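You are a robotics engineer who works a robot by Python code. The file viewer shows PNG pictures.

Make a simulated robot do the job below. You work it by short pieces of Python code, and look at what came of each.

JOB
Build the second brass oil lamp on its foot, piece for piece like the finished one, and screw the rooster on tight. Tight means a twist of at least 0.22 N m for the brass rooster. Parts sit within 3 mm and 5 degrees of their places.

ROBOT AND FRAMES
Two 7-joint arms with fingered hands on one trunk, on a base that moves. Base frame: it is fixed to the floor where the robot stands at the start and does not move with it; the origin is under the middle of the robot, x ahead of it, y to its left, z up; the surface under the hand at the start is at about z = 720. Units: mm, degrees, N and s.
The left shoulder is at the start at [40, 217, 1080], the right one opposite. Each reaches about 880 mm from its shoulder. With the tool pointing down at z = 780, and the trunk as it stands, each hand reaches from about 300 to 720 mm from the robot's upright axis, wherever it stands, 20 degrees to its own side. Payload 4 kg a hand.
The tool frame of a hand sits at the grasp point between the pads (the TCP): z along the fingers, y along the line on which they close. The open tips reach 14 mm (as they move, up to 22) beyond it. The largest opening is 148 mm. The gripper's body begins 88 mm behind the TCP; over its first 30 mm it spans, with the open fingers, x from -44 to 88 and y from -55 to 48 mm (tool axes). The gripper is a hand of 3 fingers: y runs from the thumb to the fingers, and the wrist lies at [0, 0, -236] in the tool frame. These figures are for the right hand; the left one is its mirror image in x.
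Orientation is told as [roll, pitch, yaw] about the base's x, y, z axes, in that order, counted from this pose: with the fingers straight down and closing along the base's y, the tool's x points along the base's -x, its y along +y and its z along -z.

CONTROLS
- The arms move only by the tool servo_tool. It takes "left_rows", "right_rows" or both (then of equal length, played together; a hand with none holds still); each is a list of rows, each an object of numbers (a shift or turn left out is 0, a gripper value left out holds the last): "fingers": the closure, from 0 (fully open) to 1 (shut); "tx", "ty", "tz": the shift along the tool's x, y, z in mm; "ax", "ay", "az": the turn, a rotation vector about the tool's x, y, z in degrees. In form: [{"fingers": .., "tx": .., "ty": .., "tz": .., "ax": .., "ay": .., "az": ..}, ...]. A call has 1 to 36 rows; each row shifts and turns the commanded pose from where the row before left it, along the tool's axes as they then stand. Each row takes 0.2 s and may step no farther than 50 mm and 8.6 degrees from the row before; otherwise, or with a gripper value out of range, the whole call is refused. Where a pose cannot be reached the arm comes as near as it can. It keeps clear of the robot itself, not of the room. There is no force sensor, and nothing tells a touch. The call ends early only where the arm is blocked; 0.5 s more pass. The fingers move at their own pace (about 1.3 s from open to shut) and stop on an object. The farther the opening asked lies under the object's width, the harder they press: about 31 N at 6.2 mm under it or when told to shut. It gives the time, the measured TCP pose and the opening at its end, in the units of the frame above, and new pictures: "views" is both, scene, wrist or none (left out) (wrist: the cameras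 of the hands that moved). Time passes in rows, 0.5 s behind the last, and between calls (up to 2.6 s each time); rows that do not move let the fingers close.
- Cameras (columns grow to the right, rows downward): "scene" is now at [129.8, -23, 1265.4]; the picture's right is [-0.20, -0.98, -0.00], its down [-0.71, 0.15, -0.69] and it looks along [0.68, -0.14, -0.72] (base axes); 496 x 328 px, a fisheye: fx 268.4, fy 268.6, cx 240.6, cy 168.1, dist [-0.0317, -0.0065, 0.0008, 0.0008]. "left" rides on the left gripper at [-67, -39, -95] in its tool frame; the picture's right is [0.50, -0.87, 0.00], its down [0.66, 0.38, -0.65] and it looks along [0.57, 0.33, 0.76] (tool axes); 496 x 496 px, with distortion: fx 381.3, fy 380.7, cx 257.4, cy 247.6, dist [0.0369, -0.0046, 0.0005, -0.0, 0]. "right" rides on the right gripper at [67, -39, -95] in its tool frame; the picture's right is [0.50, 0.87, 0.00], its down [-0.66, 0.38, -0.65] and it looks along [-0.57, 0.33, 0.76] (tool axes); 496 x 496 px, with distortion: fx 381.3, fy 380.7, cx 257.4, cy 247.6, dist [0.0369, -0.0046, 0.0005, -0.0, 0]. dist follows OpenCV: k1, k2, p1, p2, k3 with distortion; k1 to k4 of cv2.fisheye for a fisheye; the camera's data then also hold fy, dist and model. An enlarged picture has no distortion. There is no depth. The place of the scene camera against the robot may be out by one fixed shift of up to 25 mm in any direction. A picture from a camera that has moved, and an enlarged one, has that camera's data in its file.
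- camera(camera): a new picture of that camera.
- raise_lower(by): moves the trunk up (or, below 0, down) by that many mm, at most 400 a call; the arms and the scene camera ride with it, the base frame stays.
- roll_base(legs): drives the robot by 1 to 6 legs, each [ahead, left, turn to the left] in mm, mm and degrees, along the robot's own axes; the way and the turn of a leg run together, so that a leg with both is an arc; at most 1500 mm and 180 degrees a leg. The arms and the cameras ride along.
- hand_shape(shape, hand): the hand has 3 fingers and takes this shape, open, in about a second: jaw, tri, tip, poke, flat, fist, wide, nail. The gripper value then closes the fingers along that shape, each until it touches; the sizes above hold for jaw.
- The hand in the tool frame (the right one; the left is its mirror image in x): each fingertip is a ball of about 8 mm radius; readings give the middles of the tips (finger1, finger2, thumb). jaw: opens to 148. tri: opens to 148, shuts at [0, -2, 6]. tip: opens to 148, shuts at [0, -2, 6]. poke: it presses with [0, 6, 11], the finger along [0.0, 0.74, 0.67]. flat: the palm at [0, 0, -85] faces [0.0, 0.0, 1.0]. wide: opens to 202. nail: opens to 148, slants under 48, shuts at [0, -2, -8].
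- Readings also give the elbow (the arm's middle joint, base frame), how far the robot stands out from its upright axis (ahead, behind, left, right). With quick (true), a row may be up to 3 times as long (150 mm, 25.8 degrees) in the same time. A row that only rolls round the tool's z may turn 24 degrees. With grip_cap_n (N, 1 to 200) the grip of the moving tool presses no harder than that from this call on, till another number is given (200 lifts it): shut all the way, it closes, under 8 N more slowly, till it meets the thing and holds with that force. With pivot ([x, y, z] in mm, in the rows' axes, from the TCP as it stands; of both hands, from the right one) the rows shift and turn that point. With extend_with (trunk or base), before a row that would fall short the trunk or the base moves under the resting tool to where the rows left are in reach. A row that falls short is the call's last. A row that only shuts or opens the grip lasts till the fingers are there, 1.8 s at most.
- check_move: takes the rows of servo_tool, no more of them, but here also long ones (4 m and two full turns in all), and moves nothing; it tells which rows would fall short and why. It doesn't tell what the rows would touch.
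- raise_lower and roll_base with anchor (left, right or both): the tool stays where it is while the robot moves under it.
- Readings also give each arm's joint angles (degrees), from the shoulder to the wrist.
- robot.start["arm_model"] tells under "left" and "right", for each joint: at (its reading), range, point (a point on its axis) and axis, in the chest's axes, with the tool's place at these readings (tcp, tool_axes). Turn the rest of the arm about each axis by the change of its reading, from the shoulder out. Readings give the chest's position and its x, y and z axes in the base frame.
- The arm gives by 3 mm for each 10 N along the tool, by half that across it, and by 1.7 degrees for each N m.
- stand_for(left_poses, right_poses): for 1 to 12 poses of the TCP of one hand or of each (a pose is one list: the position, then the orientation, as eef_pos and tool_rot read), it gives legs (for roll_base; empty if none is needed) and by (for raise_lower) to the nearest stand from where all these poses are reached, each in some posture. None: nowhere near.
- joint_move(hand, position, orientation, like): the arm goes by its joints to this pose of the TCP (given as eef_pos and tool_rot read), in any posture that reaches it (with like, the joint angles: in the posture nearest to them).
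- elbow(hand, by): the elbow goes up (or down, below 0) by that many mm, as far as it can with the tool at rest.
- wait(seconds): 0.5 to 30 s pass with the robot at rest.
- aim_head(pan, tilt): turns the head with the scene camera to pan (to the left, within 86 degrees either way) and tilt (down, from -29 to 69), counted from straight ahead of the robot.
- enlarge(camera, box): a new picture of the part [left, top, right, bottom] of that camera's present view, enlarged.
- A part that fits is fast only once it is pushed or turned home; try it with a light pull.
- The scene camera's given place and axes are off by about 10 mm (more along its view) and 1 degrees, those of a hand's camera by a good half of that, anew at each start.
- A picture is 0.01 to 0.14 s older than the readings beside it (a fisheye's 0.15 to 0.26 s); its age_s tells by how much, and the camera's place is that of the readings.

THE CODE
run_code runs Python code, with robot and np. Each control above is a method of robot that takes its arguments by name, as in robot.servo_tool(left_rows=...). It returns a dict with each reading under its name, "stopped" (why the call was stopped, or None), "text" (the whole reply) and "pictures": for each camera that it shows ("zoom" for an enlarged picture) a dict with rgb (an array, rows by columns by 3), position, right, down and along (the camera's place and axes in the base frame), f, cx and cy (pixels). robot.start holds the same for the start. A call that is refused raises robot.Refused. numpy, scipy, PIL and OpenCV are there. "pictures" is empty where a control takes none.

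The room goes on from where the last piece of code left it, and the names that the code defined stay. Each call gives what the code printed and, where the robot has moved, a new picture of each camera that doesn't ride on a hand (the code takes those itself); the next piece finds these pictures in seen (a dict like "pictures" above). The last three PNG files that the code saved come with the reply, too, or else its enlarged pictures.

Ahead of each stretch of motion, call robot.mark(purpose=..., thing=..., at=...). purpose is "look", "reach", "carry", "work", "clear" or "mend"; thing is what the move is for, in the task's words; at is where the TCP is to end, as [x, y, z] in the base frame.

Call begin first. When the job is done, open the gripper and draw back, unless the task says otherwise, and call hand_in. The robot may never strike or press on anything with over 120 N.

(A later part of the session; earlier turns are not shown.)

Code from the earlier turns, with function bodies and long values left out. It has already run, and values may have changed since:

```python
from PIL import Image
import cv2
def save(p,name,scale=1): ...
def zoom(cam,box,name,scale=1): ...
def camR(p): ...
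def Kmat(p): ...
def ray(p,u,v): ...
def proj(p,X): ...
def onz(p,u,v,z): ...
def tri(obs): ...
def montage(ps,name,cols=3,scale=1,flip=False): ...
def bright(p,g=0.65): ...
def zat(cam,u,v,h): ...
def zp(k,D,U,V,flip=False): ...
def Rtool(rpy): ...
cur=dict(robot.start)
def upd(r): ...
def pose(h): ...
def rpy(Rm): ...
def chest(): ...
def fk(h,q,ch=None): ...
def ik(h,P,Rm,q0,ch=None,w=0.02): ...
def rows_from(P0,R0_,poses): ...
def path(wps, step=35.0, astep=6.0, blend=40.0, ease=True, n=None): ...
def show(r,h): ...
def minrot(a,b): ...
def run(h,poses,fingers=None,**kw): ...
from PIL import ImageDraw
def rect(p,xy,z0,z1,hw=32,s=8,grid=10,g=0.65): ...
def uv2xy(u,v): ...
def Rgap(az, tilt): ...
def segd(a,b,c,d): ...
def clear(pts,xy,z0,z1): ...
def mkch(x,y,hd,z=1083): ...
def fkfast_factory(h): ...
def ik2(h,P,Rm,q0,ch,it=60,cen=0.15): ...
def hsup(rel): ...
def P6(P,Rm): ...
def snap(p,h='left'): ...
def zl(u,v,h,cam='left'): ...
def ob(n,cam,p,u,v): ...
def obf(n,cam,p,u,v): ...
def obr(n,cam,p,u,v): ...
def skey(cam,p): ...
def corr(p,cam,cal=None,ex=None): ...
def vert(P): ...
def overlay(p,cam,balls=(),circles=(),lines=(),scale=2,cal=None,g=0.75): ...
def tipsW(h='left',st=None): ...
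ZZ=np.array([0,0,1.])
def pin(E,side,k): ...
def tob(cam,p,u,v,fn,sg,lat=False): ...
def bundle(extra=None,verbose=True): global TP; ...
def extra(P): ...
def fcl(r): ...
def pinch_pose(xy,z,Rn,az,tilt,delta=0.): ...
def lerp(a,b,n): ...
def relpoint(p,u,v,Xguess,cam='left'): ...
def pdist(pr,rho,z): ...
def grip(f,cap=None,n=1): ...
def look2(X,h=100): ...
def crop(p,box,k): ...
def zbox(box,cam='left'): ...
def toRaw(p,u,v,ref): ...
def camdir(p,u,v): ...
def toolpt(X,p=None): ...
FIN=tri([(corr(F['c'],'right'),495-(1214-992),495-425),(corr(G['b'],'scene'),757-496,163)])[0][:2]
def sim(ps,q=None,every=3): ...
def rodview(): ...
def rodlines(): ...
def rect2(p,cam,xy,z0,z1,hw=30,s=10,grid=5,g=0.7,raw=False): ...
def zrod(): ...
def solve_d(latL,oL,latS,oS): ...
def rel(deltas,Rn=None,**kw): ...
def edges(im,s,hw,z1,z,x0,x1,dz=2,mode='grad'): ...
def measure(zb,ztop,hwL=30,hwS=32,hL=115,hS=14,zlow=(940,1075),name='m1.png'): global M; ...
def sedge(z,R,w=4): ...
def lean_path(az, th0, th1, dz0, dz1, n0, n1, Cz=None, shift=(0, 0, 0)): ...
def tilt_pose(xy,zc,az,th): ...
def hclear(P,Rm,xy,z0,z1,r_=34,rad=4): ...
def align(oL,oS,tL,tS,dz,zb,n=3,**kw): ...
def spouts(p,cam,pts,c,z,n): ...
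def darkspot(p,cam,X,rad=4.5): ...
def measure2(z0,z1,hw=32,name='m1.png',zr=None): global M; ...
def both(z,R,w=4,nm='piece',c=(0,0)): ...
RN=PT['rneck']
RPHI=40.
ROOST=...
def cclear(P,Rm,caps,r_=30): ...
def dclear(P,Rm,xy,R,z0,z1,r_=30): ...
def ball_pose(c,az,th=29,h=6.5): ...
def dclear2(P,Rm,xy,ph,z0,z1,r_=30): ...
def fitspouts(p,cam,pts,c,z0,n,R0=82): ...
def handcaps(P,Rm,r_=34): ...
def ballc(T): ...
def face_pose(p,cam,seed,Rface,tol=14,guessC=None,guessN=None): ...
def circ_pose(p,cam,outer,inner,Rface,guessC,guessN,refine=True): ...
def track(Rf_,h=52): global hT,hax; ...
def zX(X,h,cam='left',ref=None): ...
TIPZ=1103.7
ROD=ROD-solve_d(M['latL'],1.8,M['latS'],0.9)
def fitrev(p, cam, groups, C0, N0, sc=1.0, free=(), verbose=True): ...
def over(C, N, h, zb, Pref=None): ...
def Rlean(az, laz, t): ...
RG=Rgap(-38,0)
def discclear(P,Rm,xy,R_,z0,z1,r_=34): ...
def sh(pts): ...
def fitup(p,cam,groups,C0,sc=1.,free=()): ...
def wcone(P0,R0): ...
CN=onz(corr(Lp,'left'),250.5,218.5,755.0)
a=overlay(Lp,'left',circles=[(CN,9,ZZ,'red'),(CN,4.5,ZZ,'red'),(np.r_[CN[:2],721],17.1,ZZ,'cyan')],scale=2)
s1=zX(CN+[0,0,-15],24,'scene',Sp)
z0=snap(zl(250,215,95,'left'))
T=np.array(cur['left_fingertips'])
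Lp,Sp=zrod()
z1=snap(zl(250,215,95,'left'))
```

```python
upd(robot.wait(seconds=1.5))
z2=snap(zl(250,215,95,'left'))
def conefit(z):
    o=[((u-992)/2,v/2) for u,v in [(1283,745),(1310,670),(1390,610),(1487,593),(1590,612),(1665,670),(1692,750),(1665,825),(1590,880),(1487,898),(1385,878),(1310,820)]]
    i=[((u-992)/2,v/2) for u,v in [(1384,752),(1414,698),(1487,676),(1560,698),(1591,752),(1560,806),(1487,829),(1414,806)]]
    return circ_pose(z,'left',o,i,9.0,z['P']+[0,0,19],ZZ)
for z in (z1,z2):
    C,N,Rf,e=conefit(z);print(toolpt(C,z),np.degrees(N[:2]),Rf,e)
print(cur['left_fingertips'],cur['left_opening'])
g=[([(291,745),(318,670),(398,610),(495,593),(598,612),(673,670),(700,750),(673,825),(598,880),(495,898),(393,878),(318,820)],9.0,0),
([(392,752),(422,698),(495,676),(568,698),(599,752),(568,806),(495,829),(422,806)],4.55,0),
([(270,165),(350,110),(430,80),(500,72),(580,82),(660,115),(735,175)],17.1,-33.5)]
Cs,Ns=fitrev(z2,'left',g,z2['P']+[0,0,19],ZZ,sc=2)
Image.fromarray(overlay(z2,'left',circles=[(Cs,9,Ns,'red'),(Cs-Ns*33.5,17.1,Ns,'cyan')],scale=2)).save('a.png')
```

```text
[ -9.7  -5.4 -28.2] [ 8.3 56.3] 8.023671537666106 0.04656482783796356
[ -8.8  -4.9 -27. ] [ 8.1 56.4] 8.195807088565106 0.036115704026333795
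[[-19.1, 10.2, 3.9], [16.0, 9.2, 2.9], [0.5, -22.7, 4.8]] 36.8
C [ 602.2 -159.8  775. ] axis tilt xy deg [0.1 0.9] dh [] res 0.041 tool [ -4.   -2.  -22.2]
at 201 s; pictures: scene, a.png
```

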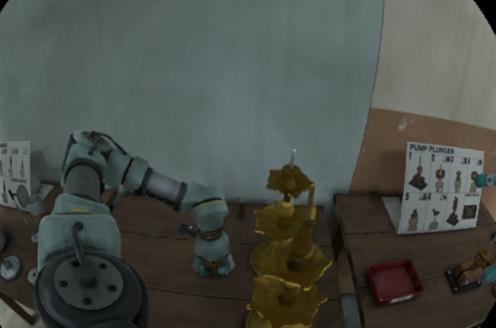

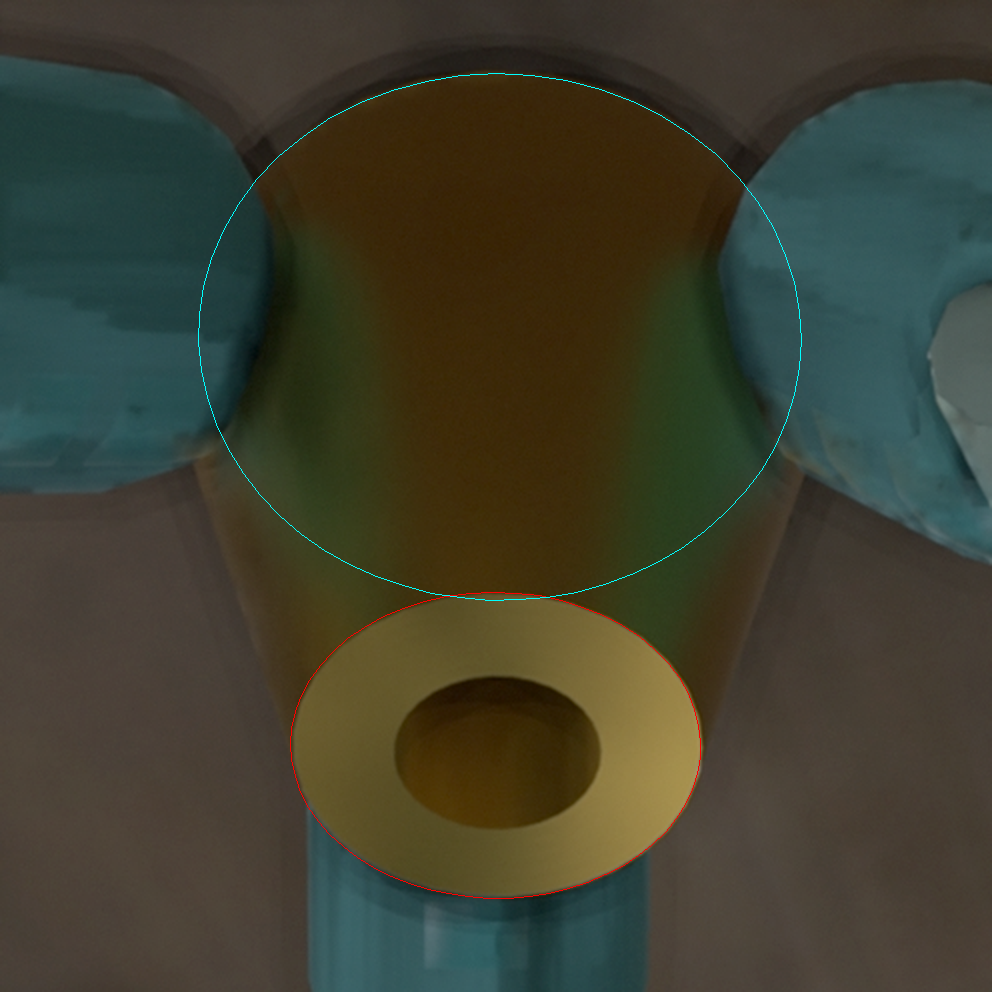

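```python
o_=corr(z2,'left')['position'];Cs=o_+(Cs-o_)*1.022;print(toolpt(Cs))
P0,R0=pose('left')
Pe,Re=over(Cs,Ns,34.5,TIPZ+13);print(Pe,rpy(Re))
wps=[(P0,R0),(P0+[8,3,50],R0),(np.array([660,-160,950.]),Re),(np.array([688,-225,1130.]),Re),(Pe+[-2,22,14],Re),(Pe+[0,0,10],Re),(Pe,Re)]
ps=path(wps,step=34,astep=6,blend=30);print(len(ps));sim(ps,every=2)
c1=[round(hclear(P,Rm,ROD,1000,TIPZ,r_=24)) for P,Rm in ps];c2=[discclear(P,Rm,ROD,59,1005,1025) for P,Rm in ps];c3=[dclear2(P,Rm,ROD,32,876,898,34)[0] for P,Rm in ps];print(c1,c2,c3)
print([(round(np.linalg.norm(P[:2]-ROD)),round(P[2]-16)) for P,Rm in ps])
t=robot.check_move(left_rows=rows_from(P0,R0,ps))['text'];print(t[:300])
if t.startswith('every row') and min(c1)>12 and min(c2+c3)>22:
    run('left',ps)
    print(cur['left_fingertips'])
    measure2(1085,1165,hw=30,zr=[1092])
```

```text
[ -2.9  -1.4 -20.8]
[ 700.4 -326.  1130.4] [ -0.5  -0.6 112.2]
18
0 [ 604. -164.  764.] [  70.   83. -103.  115. -128.   73.   72.] e0 elb [ 492.   52. 1138.] rod 187 fin 238
2 [ 615. -161.  817.] [  75.   86.  -98.  117. -126.   83.   64.] e0 elb [ 481.   63. 1151.] rod 183 fin 245
4 [ 635. -161.  877.] [  81.   87.  -92.  116. -125.   97.   55.] e0 elb [ 479.   65. 1161.] rod 174 fin 255
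6 [ 655. -161.  937.] [  88.   86.  -87.  112. -127.  111.   45.] e0 elb [ 487.   59. 1169.] rod 180 fin 266
8 [ 667. -177.  997.] [  95.   82.  -84.  108. -131.  126.   38.] e0 elb [ 505.   42. 1180.] rod 195 fin 262
10 [ 677. -198. 1056.] [ 106.   76.  -86.  103. -135.  139.   31.] e0 elb [ 525.   17. 1203.] rod 225 fin 254
12 [ 686. -221. 1114.] [ 117.   69.  -93.   96. -137.  147.   25.] e0 elb [ 540.  -12. 1241.] rod 265 fin 247
14 [ 694. -272. 1139.] [ 120.   61.  -95.   90. -133.  145.   29.] e0 elb [ 557.  -55. 1268.] rod 268 fin 228
16 [ 700. -322. 1139.] [ 118.   54.  -95.   86. -129.  140.   35.] e0 elb [ 571.  -96. 1279.] rod 254 fin 217
17 [ 700. -326. 1130.] [ 117.   54.  -95.   87. -128.  138.   37.] e0 elb [ 573.  -97. 1276.] rod 247 fin 216
[141, 140, 137, 132, 122, 114, 105, 95, 84, 72, 61, 54, 54, 44, 27, 19, 24, 17] [89, 85, 82, 78, 73, 63, 53, 39, 28, 25, 35, 51, 74, 91, 99, 102, 101, 92] [62, 57, 50, 39, 39, 46, 62, 77, 95, 118, 145, 173, 200, 219, 226, 229, 228, 219]
[(186, 748), (186, 770), (183, 801), (179, 831), (175, 861), (172, 891), (168, 921), (161, 951), (150, 981), (138, 1010), (127, 1040), (116, 1070), (103, 1098), (82, 1115), (52, 1123), (21, 1125), (1, 1123), (3, 1114)]
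every row is in reach
left fingertips at the last pose, as now bent (base frame): [[681.0, -313.0, 1128.0], [695.0, -346.0, 1129.0], [719.0, -319.0, 1128.0]]
left pos [699.8, -328.5, 1132.5] rot [-0.6, -0.7, 111.8] open 36.4 q [115.5, 54.3, -92.2, 88.2, -130.6, 140.8, 35.9] elbow [575.4, -97.0, 1271.2] stopped None t 205.2
[[-18.2, 9.8, 3.5], [17.3, 8.9, 2.7], [0.5, -22.7, 4.8]]
rod z1092 R -3.95 3.35 mid -0.30 | S -4.05 3.65 mid -0.20
at 205 s; pictures: scene, m1.png
```

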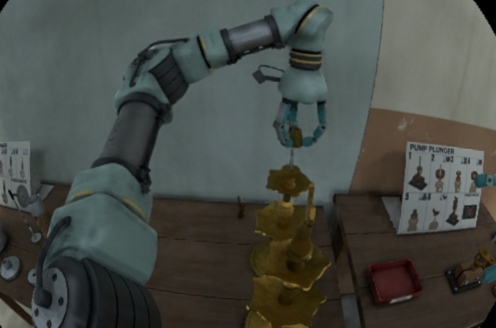

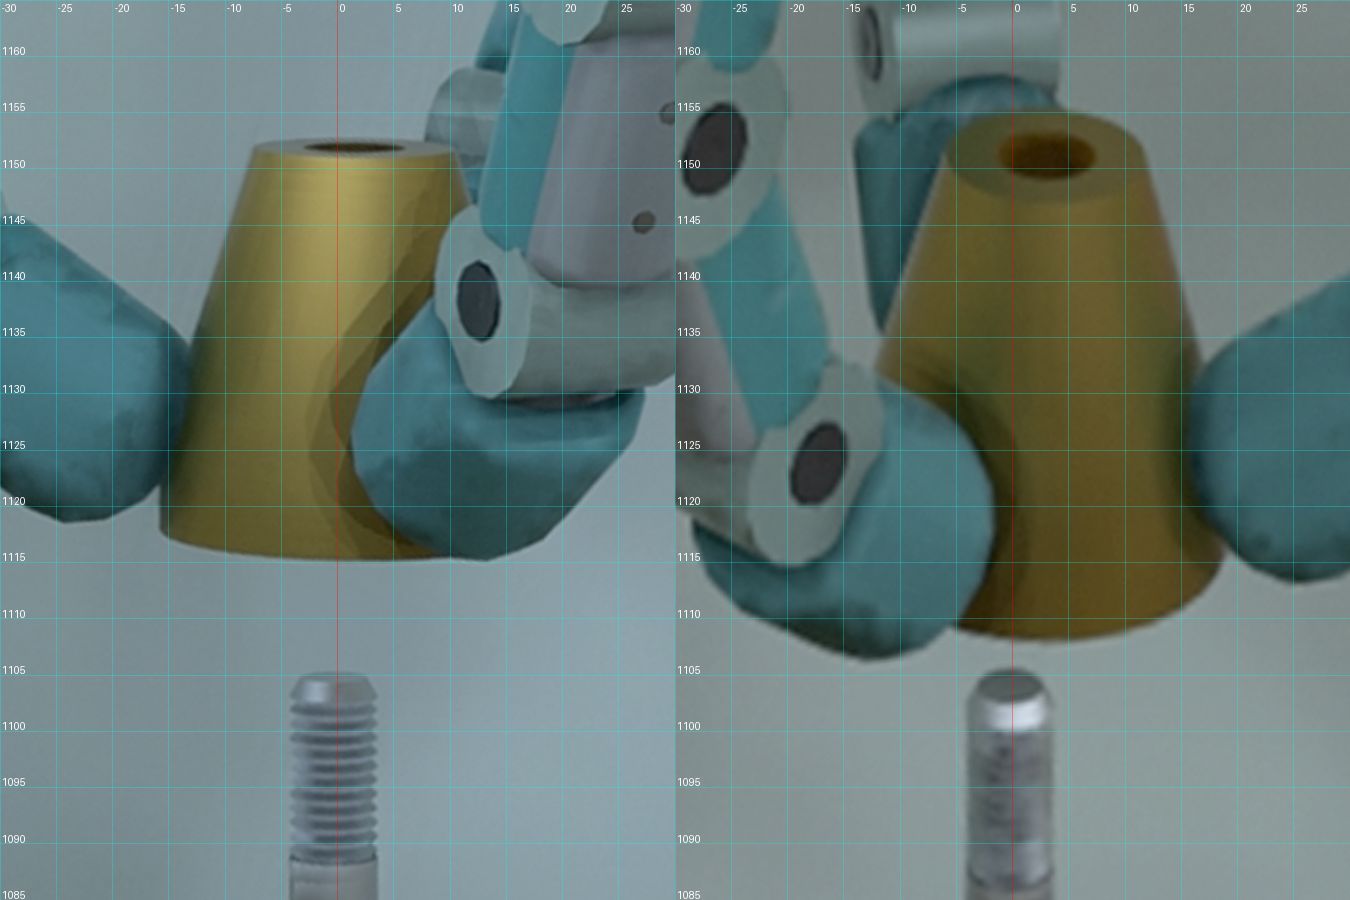

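```python
d=solve_d(M['latL'],1.7,M['latS'],2.8)*0.8;print(d)
rel([np.r_[d*0.6,-2],np.r_[d,-5],np.r_[d,-7.5]])
measure2(1090,1155,hw=26,zr=[1094])
```

```text
[-0.   2.2]
left pos [697.2, -323.9, 1124.2] rot [-0.6, -0.7, 111.8] open 36.4 q [114.3, 55.4, -91.5, 90.0, -130.5, 139.9, 37.1] elbow [573.1, -91.1, 1263.7] stopped None t 206.4
rod z1094 R -4.05 3.35 mid -0.35 | S -4.15 3.55 mid -0.30
at 206 s; pictures: scene, m1.png
```

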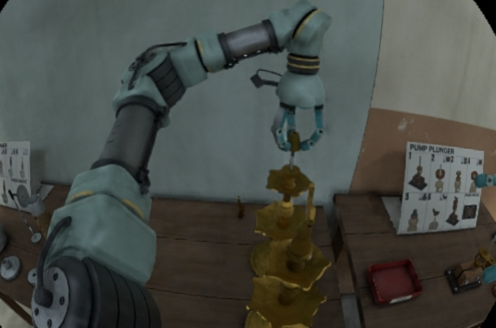

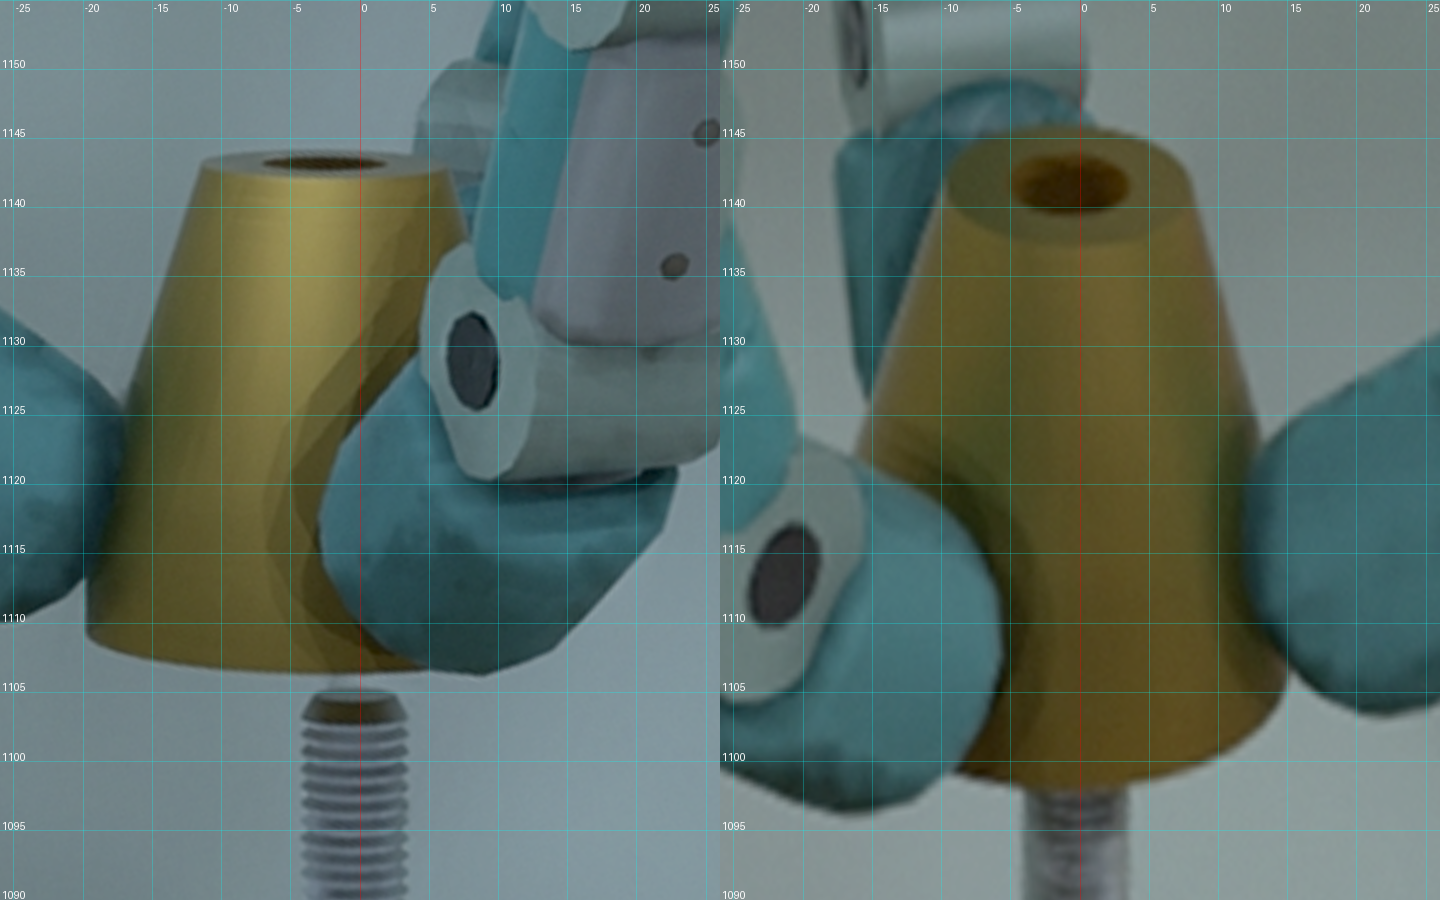

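```python
d=solve_d(M['latL'],-2.1,M['latS'],-0.8);print(d)
rel([np.r_[d,-1.0],np.r_[d,-1.5]])
measure2(1090,1155,hw=26,zr=[1094])
```

```text
[ 2.2 -0.6]
left pos [701.3, -324.9, 1123.1] rot [-0.6, -0.7, 111.8] open 36.4 q [114.1, 55.2, -91.6, 89.3, -130.6, 139.6, 36.9] elbow [573.8, -92.0, 1264.6] stopped None t 207.0
rod z1094 R -3.95 3.45 mid -0.25 | S -4.05 3.65 mid -0.20
at 207 s; pictures: scene, m1.png
```

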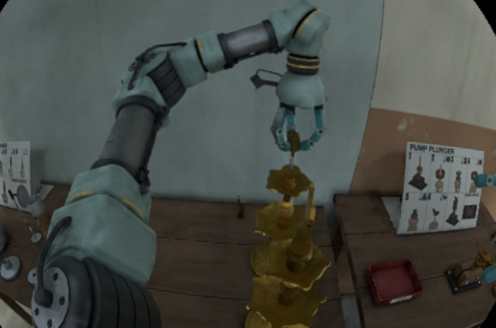

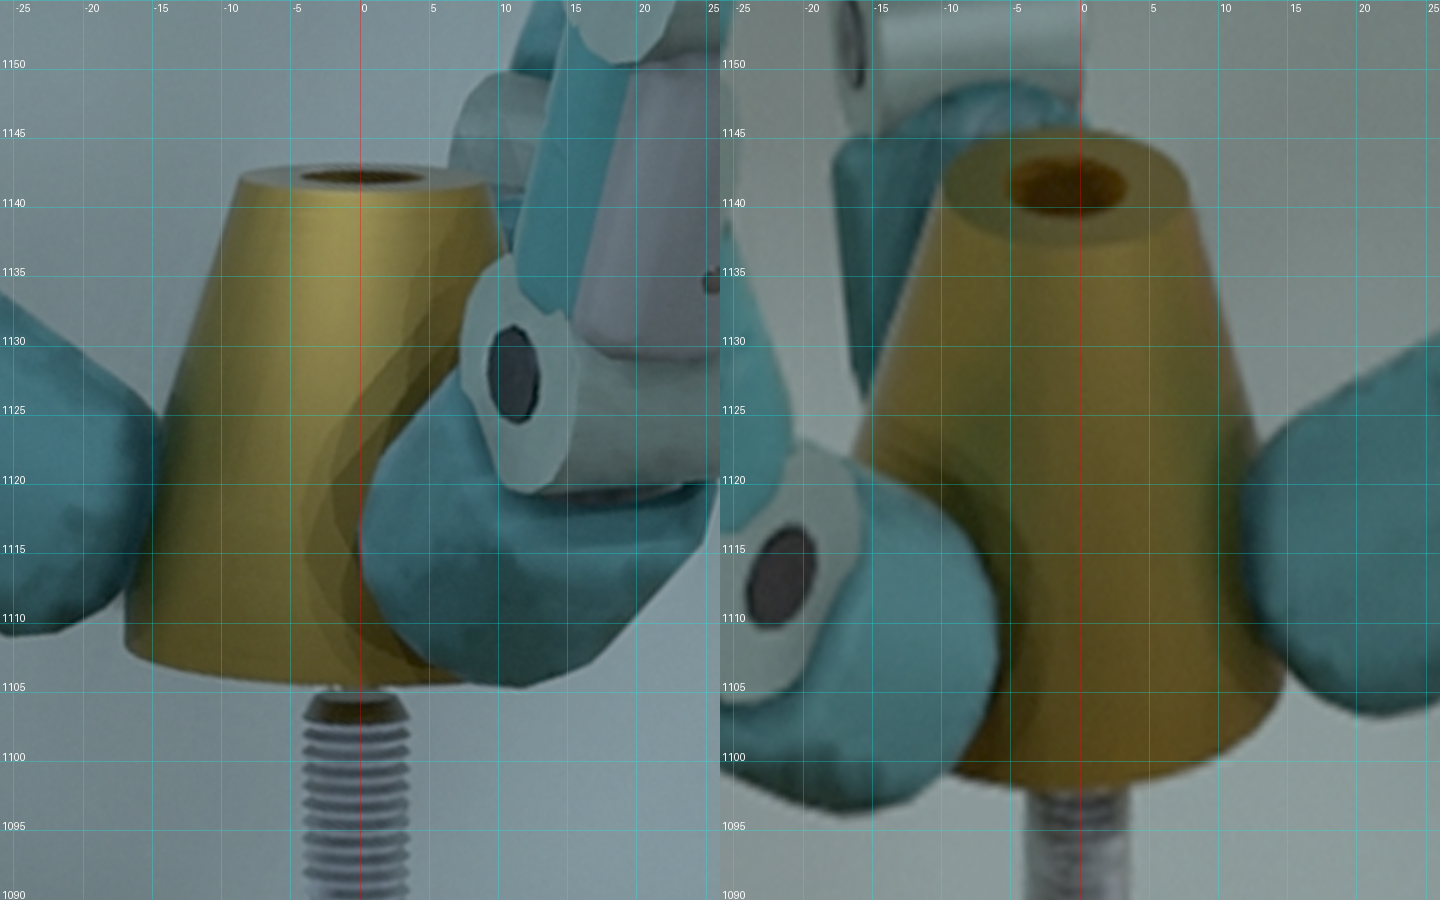

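```python
d=solve_d(M['latL'],0.3,M['latS'],-1.0);print(d)
rel([np.r_[d,-z] for z in (0.5,2,4.5,8,13,19)])
T=np.array(cur['left_fingertips']);print(T.tolist(),np.linalg.norm(T[:,:2],axis=1))
measure2(1050,1135,hw=30,zr=[1070])
```

```text
[-1.2 -1.1]
left pos [698.7, -326.0, 1103.8] rot [-0.6, -0.8, 111.8] open 36.4 q [111.0, 56.2, -90.0, 91.7, -130.3, 137.3, 39.8] elbow [572.0, -87.2, 1254.5] stopped None t 208.5
[[-18.2, 9.8, 3.5], [17.3, 8.9, 2.7], [0.5, -22.7, 4.8]] [20.7 19.5 22.7]
rod z1070 R -4.25 3.55 mid -0.35 | S -4.45 3.35 mid -0.55
at 208 s; pictures: scene, m1.png
```

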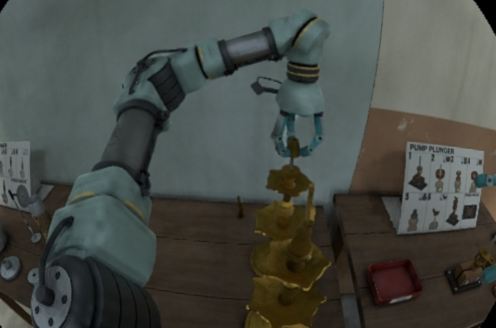

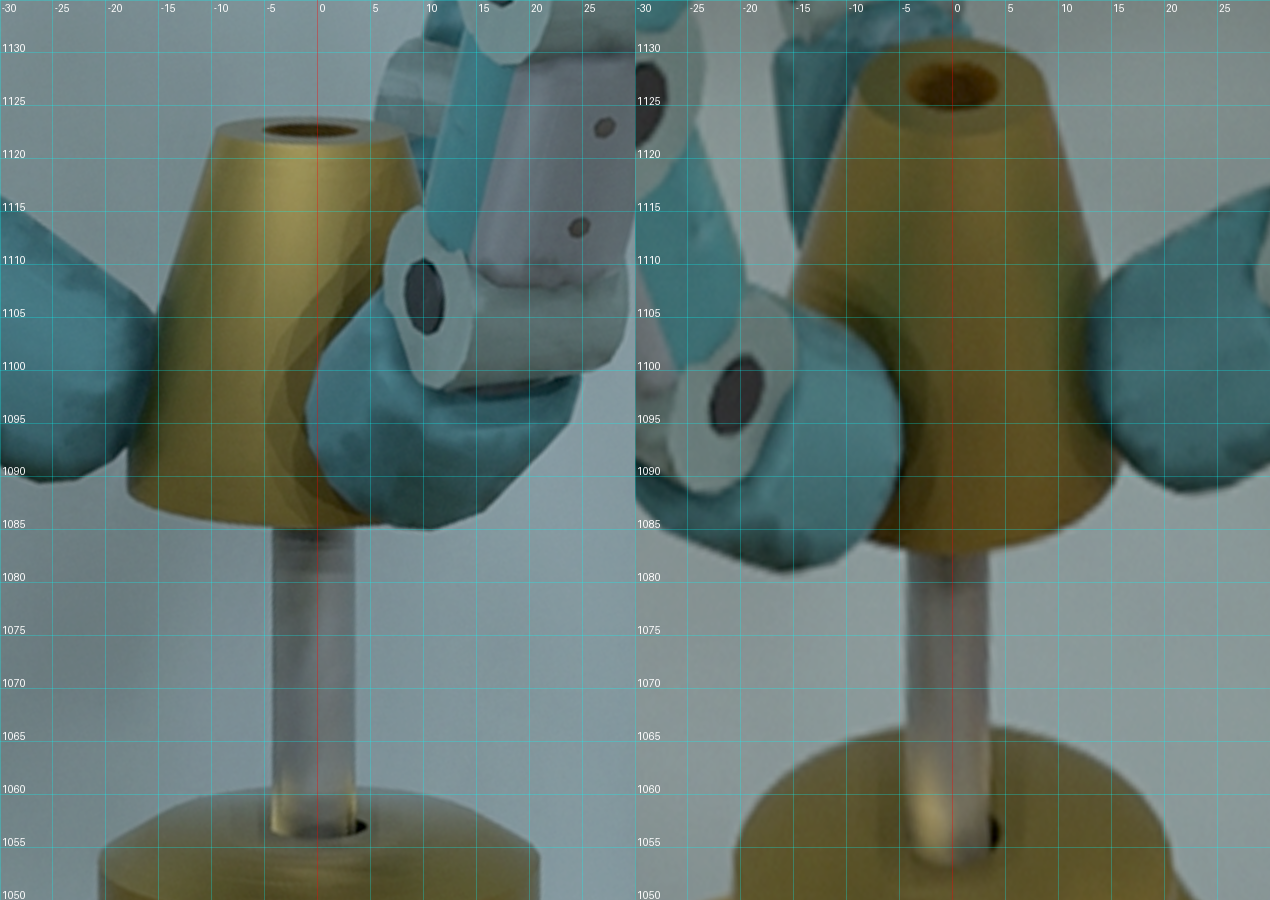

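```python
rel([[0,0,-z] for z in (5,14,23,29,31.6)])
measure2(1040,1120,hw=30,zr=[1098])
Sp=dict(robot.camera(camera='scene')['pictures']['scene'],state=dict(cur));Rp=snap(robot.camera(camera='right')['pictures']['right'],'right')
print(RN,RPHI,ROOST)
s1=zX(np.r_[RN[:2],762],22,'scene',Sp)
r1=zX(np.r_[RN[:2],762],42,'right',Rp)
r2=zX(np.r_[FIN,1135],60,'right',Rp)
s2=zX(np.r_[FIN,1135],45,'scene',Sp)
montage([np.array(Image.fromarray(bright(x,0.7)).resize((800,800),Image.LANCZOS)) for x in (s1,r1,r2,s2)],'a.png',2)
```

```text
left pos [698.5, -325.8, 1070.8] rot [-0.6, -0.7, 111.9] open 36.4 q [105.9, 57.5, -88.0, 94.2, -130.0, 133.1, 43.6] elbow [579.1, -84.3, 1234.6] stopped None t 209.7
rod z1098 R -3.95 3.35 mid -0.30 | S -4.15 1.65 mid -1.25
[ 848.9 -158.8  747.2] 40.0 [(array([ 848.9, -158.8,  722. ]), array([ 848.9, -158.8,  770. ]), 11), (array([ 859.7, -149.8,  760. ]), array([ 861.2, -148.5,  800. ]), 10), (array([ 839.7, -166.5,  775. ]), array([ 833.6, -171.7,  787. ]), 9), (array([ 827.5, -176.8,  785. ]), array([ 827.5, -176.8,  765. ]), 6)]
at 210 s; pictures: scene, m1.png, a.png
```

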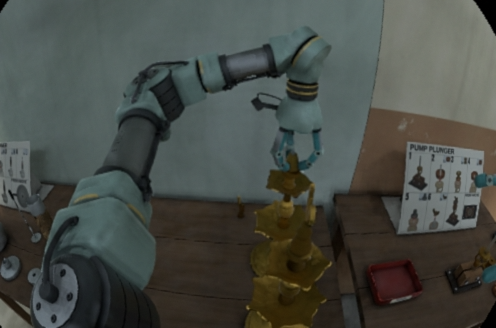

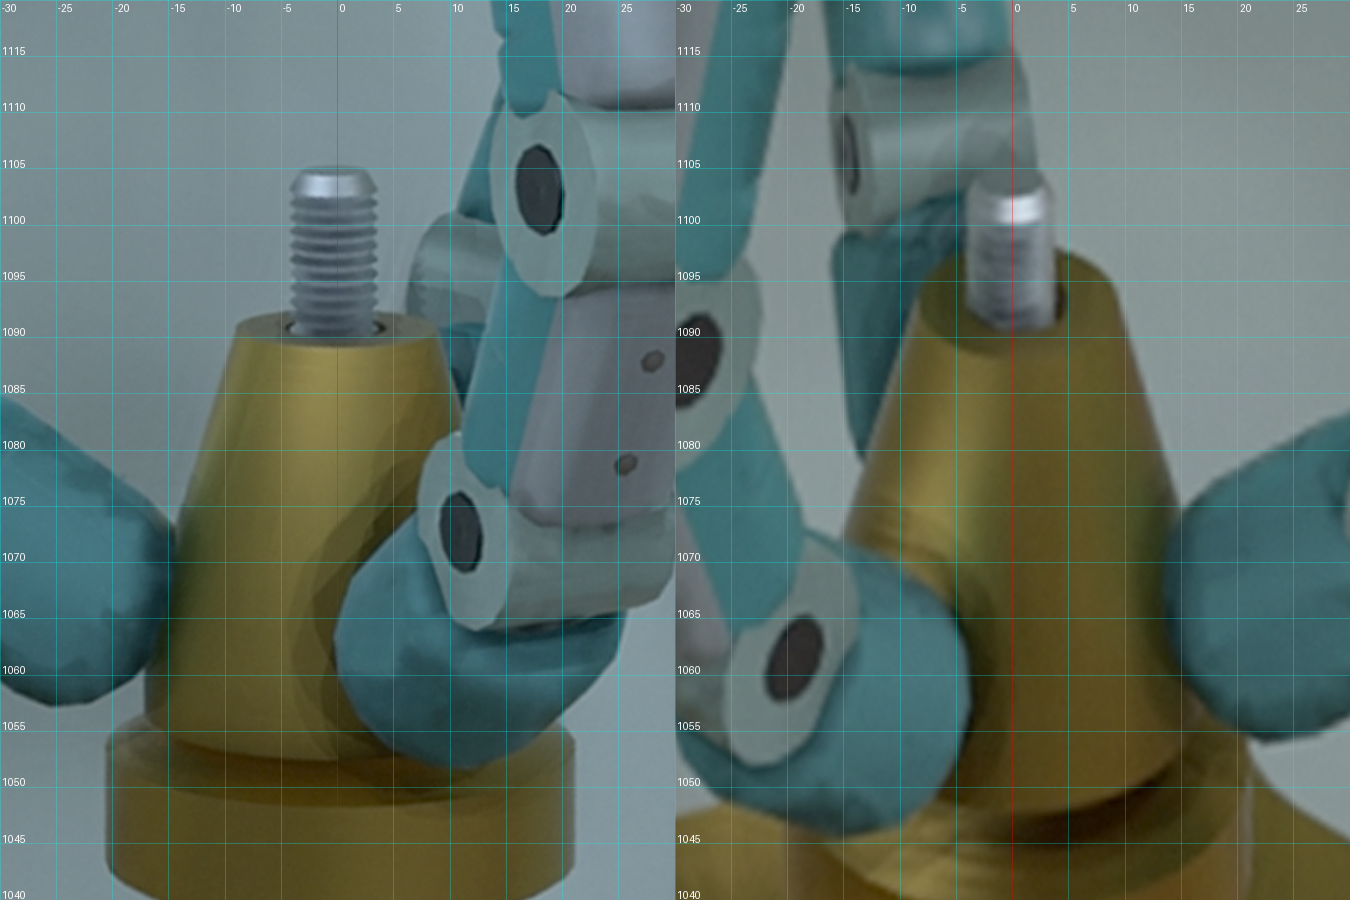

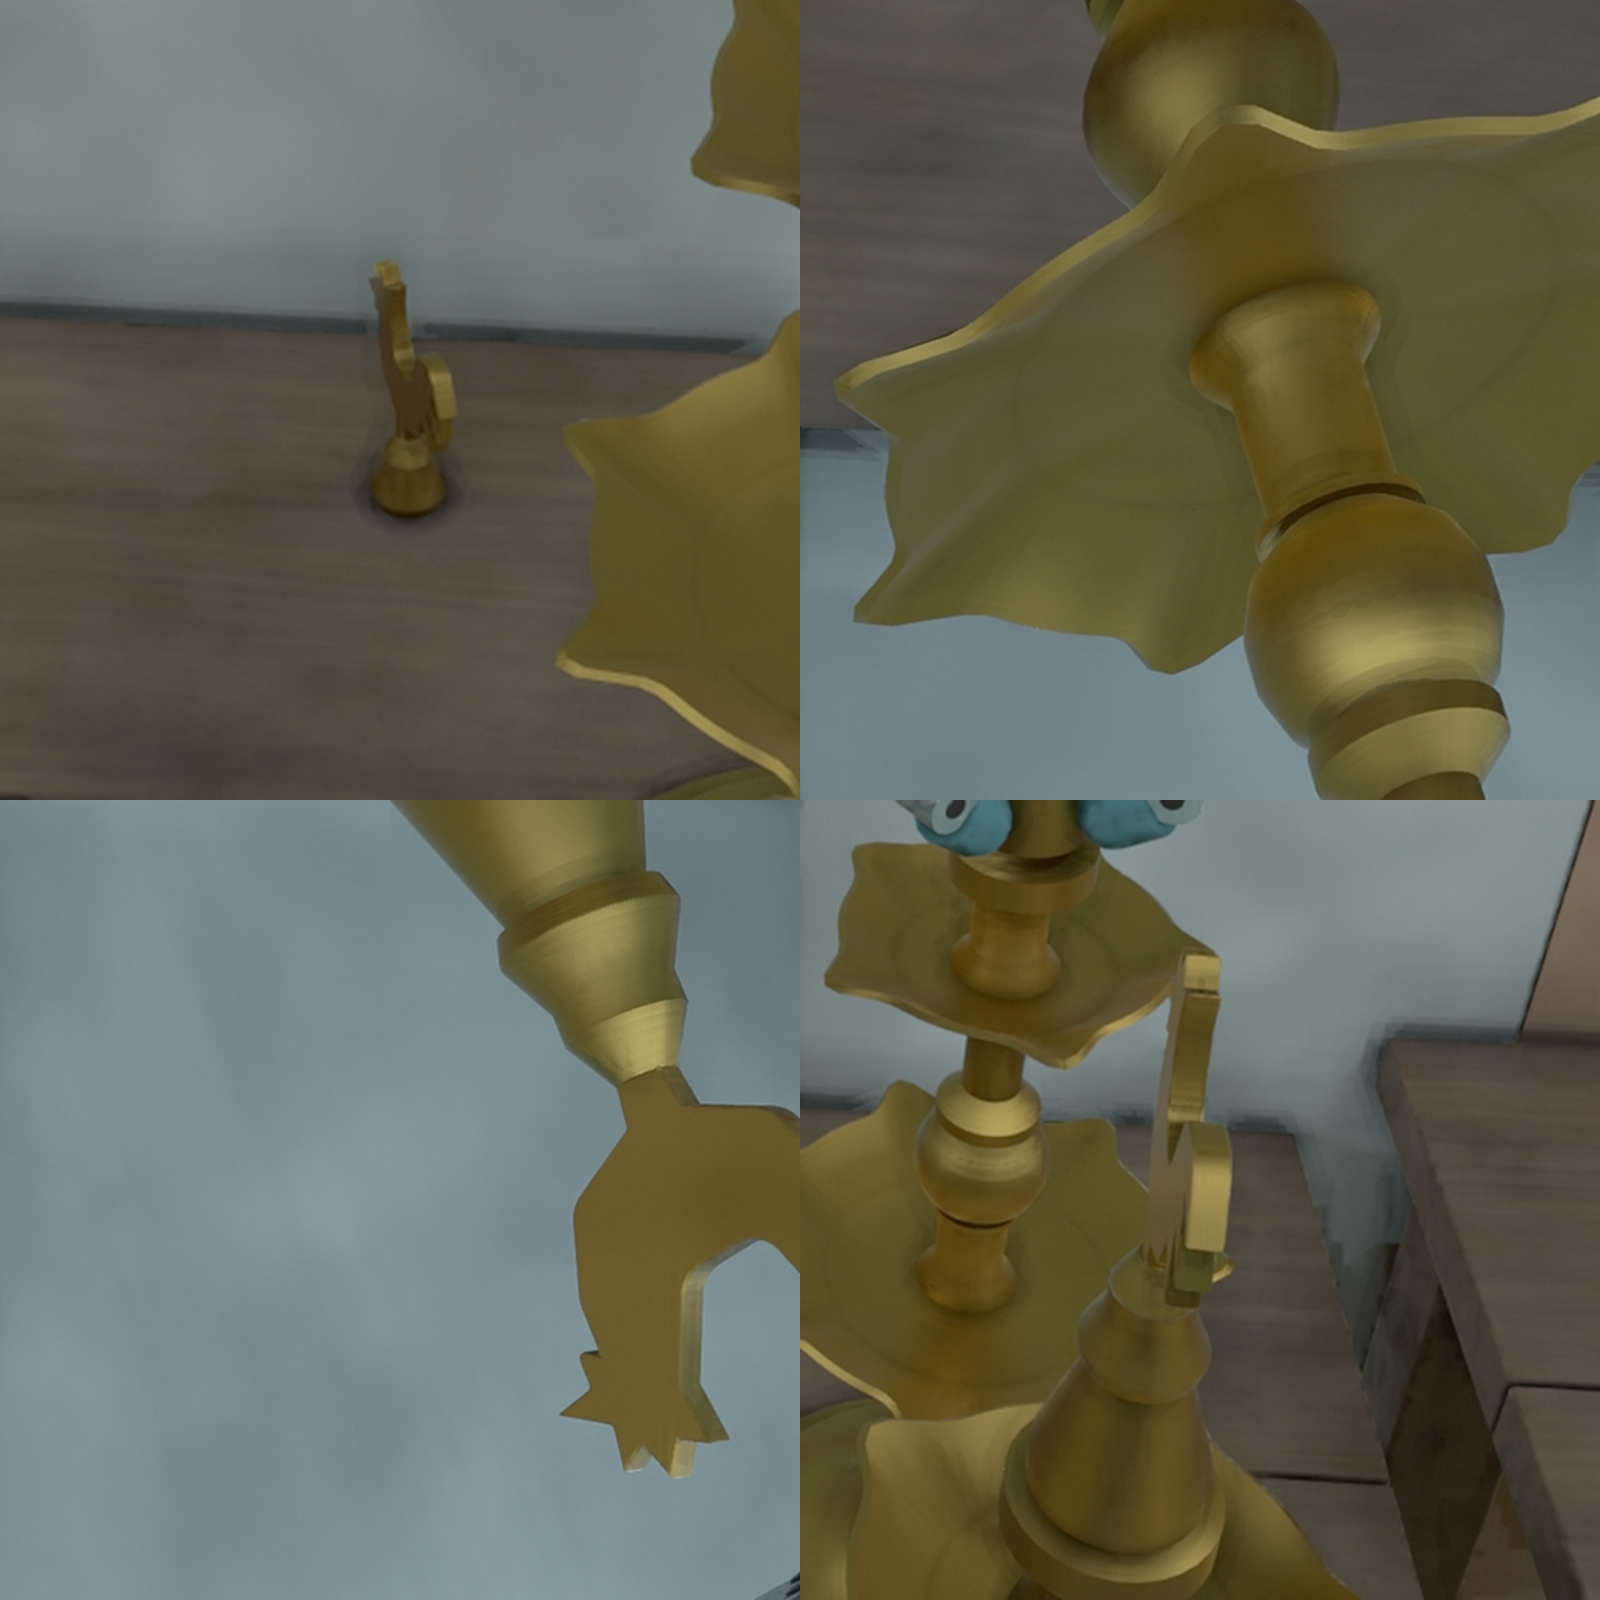

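```python
Uv=np.array([0.237,-0.971]);Vv=np.array([0.971,0.237]);Ot=np.array([233,203.])
def uv(X): return np.array([(X[:2]-Ot)@Uv,(X[:2]-Ot)@Vv])
q=corr(s1,'scene')
for u,v in [(0,318),(400,337),(780,353)]: print('back edge',uv(onz(q,u*496/800,v*496/800,720.5)))
print('rooster',uv(onz(q,408*496/800,487*496/800,725.5)),onz(q,408*496/800,487*496/800,725.5))
montage([np.array(Image.fromarray(bright(x,0.7)).resize((x['rgb'].shape[1]*2,x['rgb'].shape[0]*2),Image.LANCZOS)) for x in (Sp,Rp)],'a.png',2)
# finished rooster outline on its own plane
def planeview(p,cam,C,az,z0,z1,hw,s=9,off=0):
    q=corr(p,cam);e=np.array([np.cos(np.radians(az)),np.sin(np.radians(az)),0]);n=np.array([-e[1],e[0],0])
    xs=np.arange(-hw,hw,1/s);zs=np.arange(z1,z0,-1/s);X=np.r_[C[:2],0]+n*off+xs[None,:,None]*e+zs[:,None,None]*ZZ
    uvp=proj(q,X.reshape(-1,3)).reshape(len(zs),len(xs),2).astype(np.float32)
    im=Image.fromarray(cv2.remap(bright(p,0.7),uvp[...,0],uvp[...,1],cv2.INTER_CUBIC));dr=ImageDraw.Draw(im)
    for x in range(-(hw//5)*5,hw,5): dr.line([((x+hw)*s,0),((x+hw)*s,im.height)],fill='red' if x==0 else (0,200,200));dr.text(((x+hw)*s+2,2),str(x))
    for z in range(int(np.ceil(z0/5)*5),int(z1),5): dr.line([(0,(z1-z)*s),(im.width,(z1-z)*s)],fill=(0,200,200));dr.text((2,(z1-z)*s-11),str(z))
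    return np.array(im)
r2=zX(np.r_[FIN,1135],110,'right',Rp)
Image.fromarray(planeview(r2,'right',FIN,2,1085,1180,45,off=-3)).save('b.png')
```

```text
back edge [356.9 586.8]
back edge [490.4 586.4]
back edge [615.2 586.9]
rooster [498.1 512.2] [ 849.1 -159.6  725.5]
at 210 s; pictures: a.png, b.png
```

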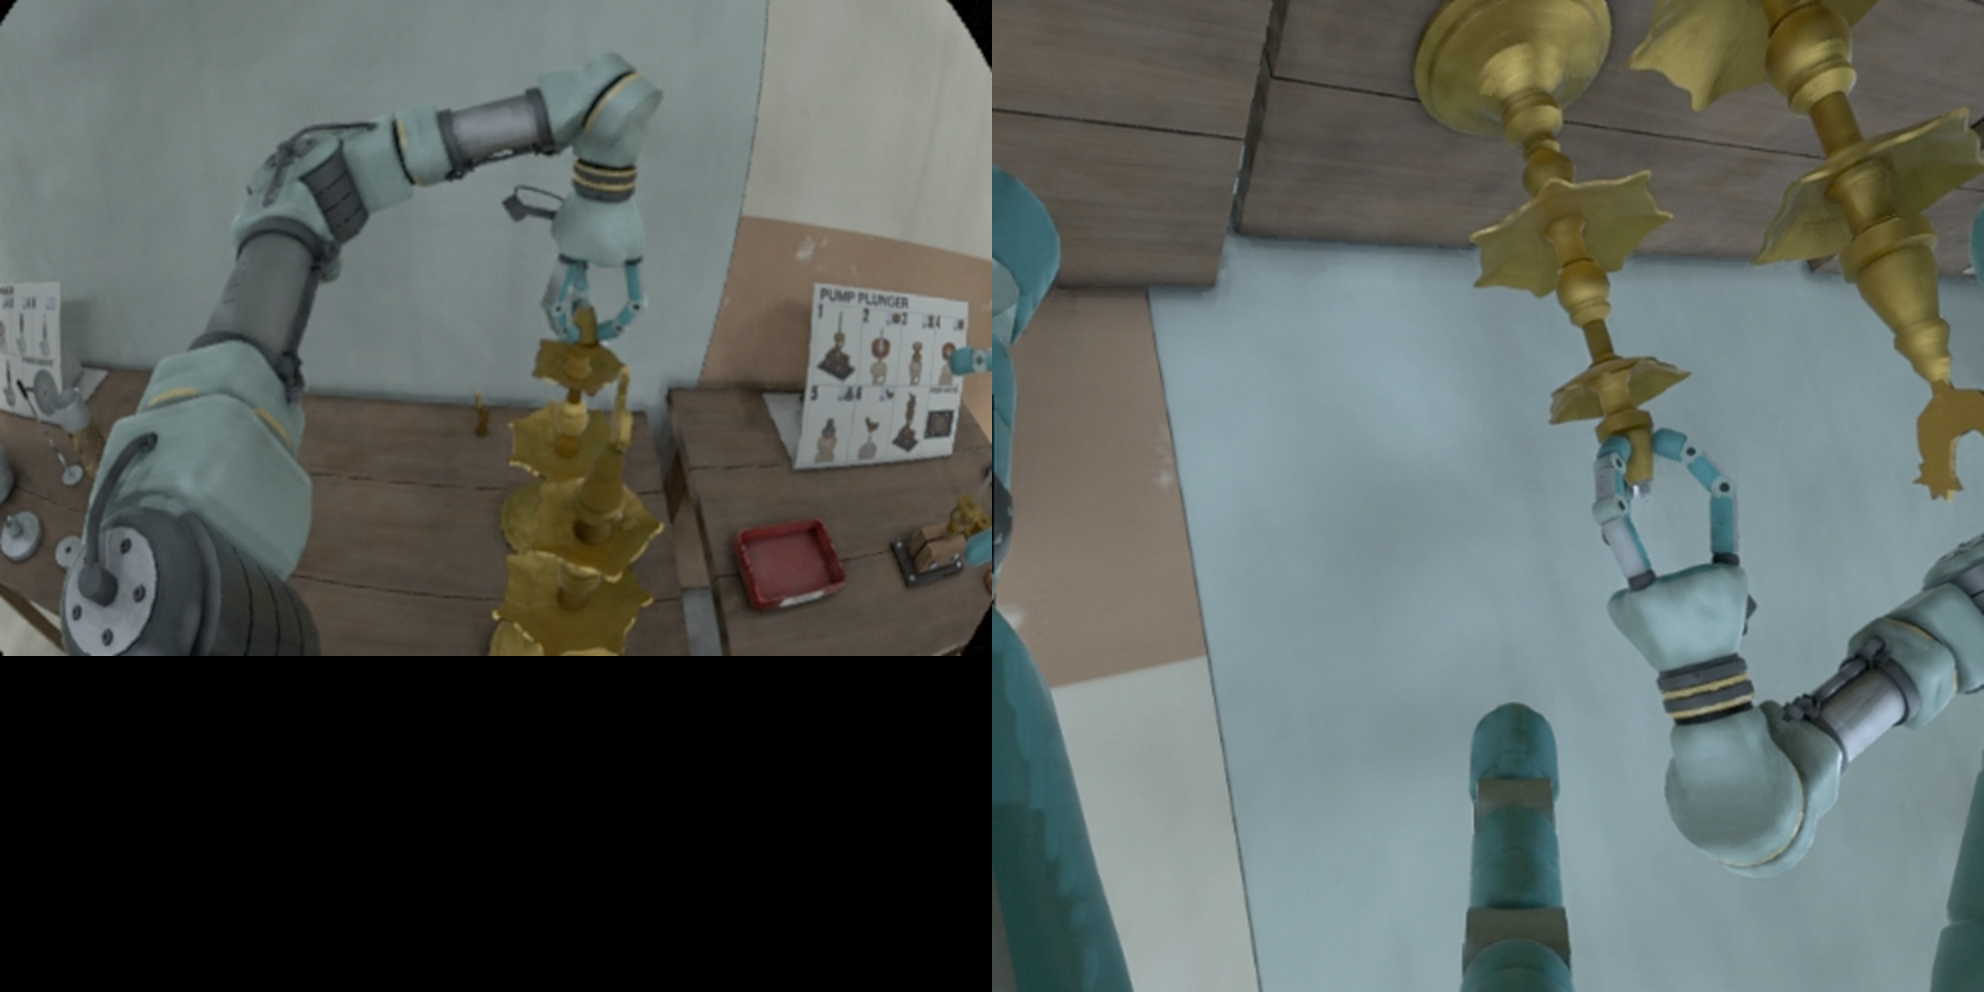

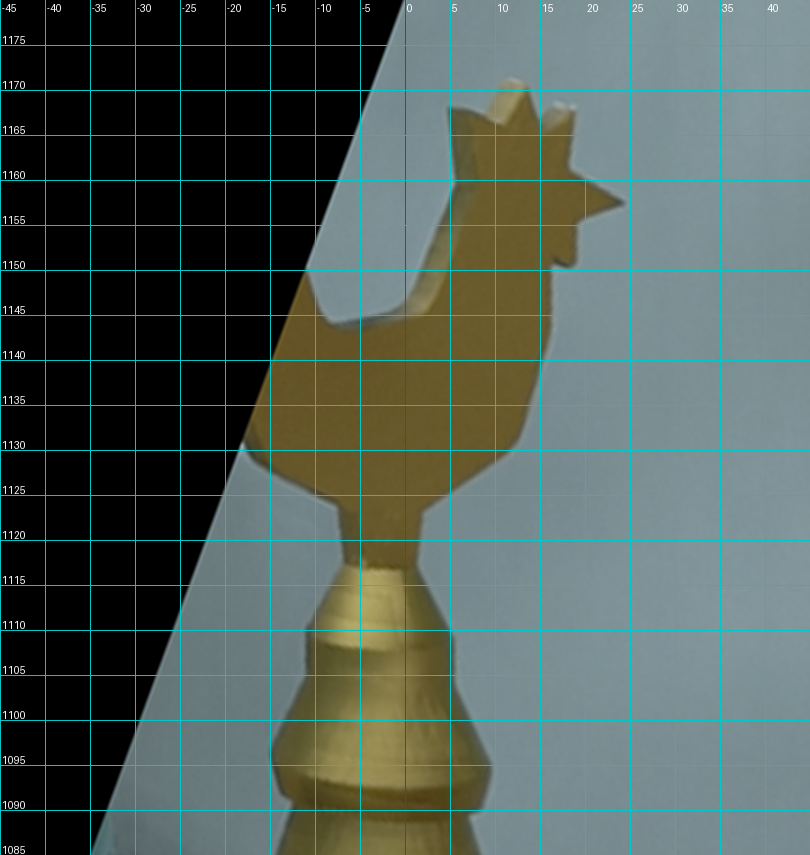

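```python
qs=corr(Sp,'scene');qr=corr(Rp,'right')
def rayxy(q,u,v):
    o,d=ray(q,u,v);return o[:2],d[:2]/np.linalg.norm(d[:2])
for (us,vs),(ur,vr) in [((743/2,216/2),((1206-992)/2,657/2)),((699/2,386/2),((1148-992)/2,290/2))]:
    o1,d1=ray(qs,us,vs);o2,d2=ray(qr,ur,vr);t=np.linalg.lstsq(np.c_[d1,-d2],o2-o1,rcond=None)[0];X=o1+d1*t[0];print('wall',X,uv(X),np.linalg.norm(X-o2-d2*t[1]))
P0,R0=pose('left')
i1,_=rect2(Rp,'right',P0[:2],1050,1400,hw=130,s=2.5);i2,_=rect2(Sp,'scene',P0[:2],1050,1400,hw=130,s=2.5)
montage([rect(qr,P0[:2],1050,1400,130,2.5,20,0.7),rect(qs,P0[:2],1050,1400,130,2.5,20,0.7)],'a.png',2)
RO=np.array([849.0,-159.2,720.5]);RR=Rgap(10,0)
e22=np.array([np.cos(np.radians(22)),np.sin(np.radians(22)),0])
def wroost(P0,R0): return [(P0,R0),(P0+[0,0,18],R0),(P0+e22*48+[0,0,28],R0),(np.array([805,-225,1070.]),Rgap(-20,0)),(np.array([838,-168,950.]),RR),(np.r_[RO[:2]+[-2,0],870],RR),(np.r_[RO[:2]+[-1,0],828],RR)]
ps=path(wroost(P0,R0),step=38,astep=6,blend=16);print(len(ps));sim(ps+[(np.r_[RO[:2],z],RR) for z in (800,770,743)],every=1)
print([round(hclear(P,Rm,ROD,1000,TIPZ,r_=36)) for P,Rm in ps]);print([round(hclear(P,Rm,ROD,1050,1075,r_=36,rad=15)) for P,Rm in ps]);print([discclear(P,Rm,ROD,59,1005,1025,45) for P,Rm in ps]);print([dclear2(P,Rm,ROD,32,876,898,45)[0] for P,Rm in ps])
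print([round(586-max(max(uv(a)[1],uv(b)[1])+rr for a,b,rr in handcaps(P,Rm,45))) for P,Rm in ps])
print(robot.check_move(left_rows=rows_from(P0,R0,ps+[(np.r_[RO[:2],z],RR) for z in (800,770,743)]))['text'][:600])
```

```text
wall [1010.4 -529.  1120.2] [895.  581.4] 2.4180149208643384
wall [1009.3 -526.8  787.4] [892.6 580.8] 0.33613917955747347
16
0 [ 699. -325. 1082.] [ 109.   57.  -90.   92. -129.  134.   42.] e0 elb [ 578.  -89. 1242.] rod 205 fin 215
1 [ 716. -319. 1093.] [ 112.   56.  -94.   87. -128.  133.   38.] e0 elb [ 576.  -92. 1252.] rod 215 fin 232
2 [ 745. -304. 1097.] [ 113.   55.  -97.   79. -128.  132.   32.] e0 elb [ 576.  -96. 1259.] rod 221 fin 232
3 [ 765. -279. 1089.] [ 113.   56.  -99.   75. -128.  131.   33.] e0 elb [ 574.  -88. 1255.] rod 223 fin 236
4 [ 784. -254. 1080.] [ 113.   57. -100.   70. -128.  129.   33.] e0 elb [ 573.  -83. 1251.] rod 227 fin 238
5 [ 802. -229. 1070.] [ 112.   58. -101.   65. -128.  127.   34.] e0 elb [ 573.  -80. 1246.] rod 233 fin 239
6 [ 810. -216. 1051.] [ 110.   59. -101.   63. -127.  124.   38.] e0 elb [ 574.  -76. 1236.] rod 227 fin 240
7 [ 816. -205. 1029.] [ 107.   60. -100.   62. -126.  121.   44.] e0 elb [ 574.  -72. 1224.] rod 220 fin 242
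8 [ 822. -195. 1006.] [ 103.   60.  -99.   61. -125.  118.   49.] e0 elb [ 575.  -69. 1213.] rod 215 fin 243
9 [ 829. -184.  984.] [ 100.   61.  -98.   59. -124.  114.   55.] e0 elb [ 575.  -68. 1201.] rod 212 fin 243
10 [ 835. -174.  962.] [  97.   61.  -97.   57. -123.  111.   59.] e0 elb [ 576.  -68. 1191.] rod 210 fin 243
11 [ 840. -166.  934.] [  93.   61.  -96.   54. -121.  107.   62.] e0 elb [ 578.  -70. 1177.] rod 207 fin 242
12 [ 844. -162.  900.] [  88.   60.  -95.   52. -119.  102.   63.] e0 elb [ 580.  -75. 1160.] rod 201 fin 240
13 [ 847. -159.  865.] [  83.   59.  -94.   48. -116.   97.   63.] e0 elb [ 582.  -83. 1143.] rod 198 fin 236
14 [ 848. -159.  840.] [  80.   57.  -93.   46. -114.   94.   63.] e0 elb [ 583.  -89. 1130.] rod 196 fin 233
15 [ 848. -159.  828.] [  79.   57.  -93.   45. -113.   92.   63.] e0 elb [ 583.  -93. 1124.] rod 195 fin 231
16 [ 849. -159.  800.] [  75.   54.  -92.   40. -111.   89.   62.] e0 elb [ 585. -104. 1107.] rod 191 fin 226
17 [ 849. -159.  770.] [  71.   52.  -90.   35. -109.   85.   60.] e0 elb [ 585. -119. 1089.] rod 184 fin 218
18 [ 849. -159.  743.] [  68.   48.  -89.   27. -107.   83.   57.] e0 elb [ 586. -140. 1070.] rod 174 fin 206
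[20, 16, 29, 47, 72, 100, 108, 113, 123, 135, 144, 152, 161, 168, 174, 174]
[9, 7, 21, 39, 63, 91, 107, 110, 115, 124, 136, 145, 156, 163, 163, 163]
[43, 53, 57, 48, 48, 62, 70, 71, 75, 80, 89, 101, 108, 119, 119, 119]
[170, 180, 185, 175, 168, 161, 147, 133, 122, 111, 104, 94, 88, 89, 90, 92]
[183, 166, 134, 110, 87, 66, 58, 53, 48, 44, 40, 33, 29, 25, 24, 24]
every row is in reach
left fingertips at the last pose, as now bent (base frame): [[829.0, -163.0, 741.0], [863.0, -174.0, 741.0], [858.0, -138.0, 740.0]]
at 210 s; pictures: scene, a.png
```

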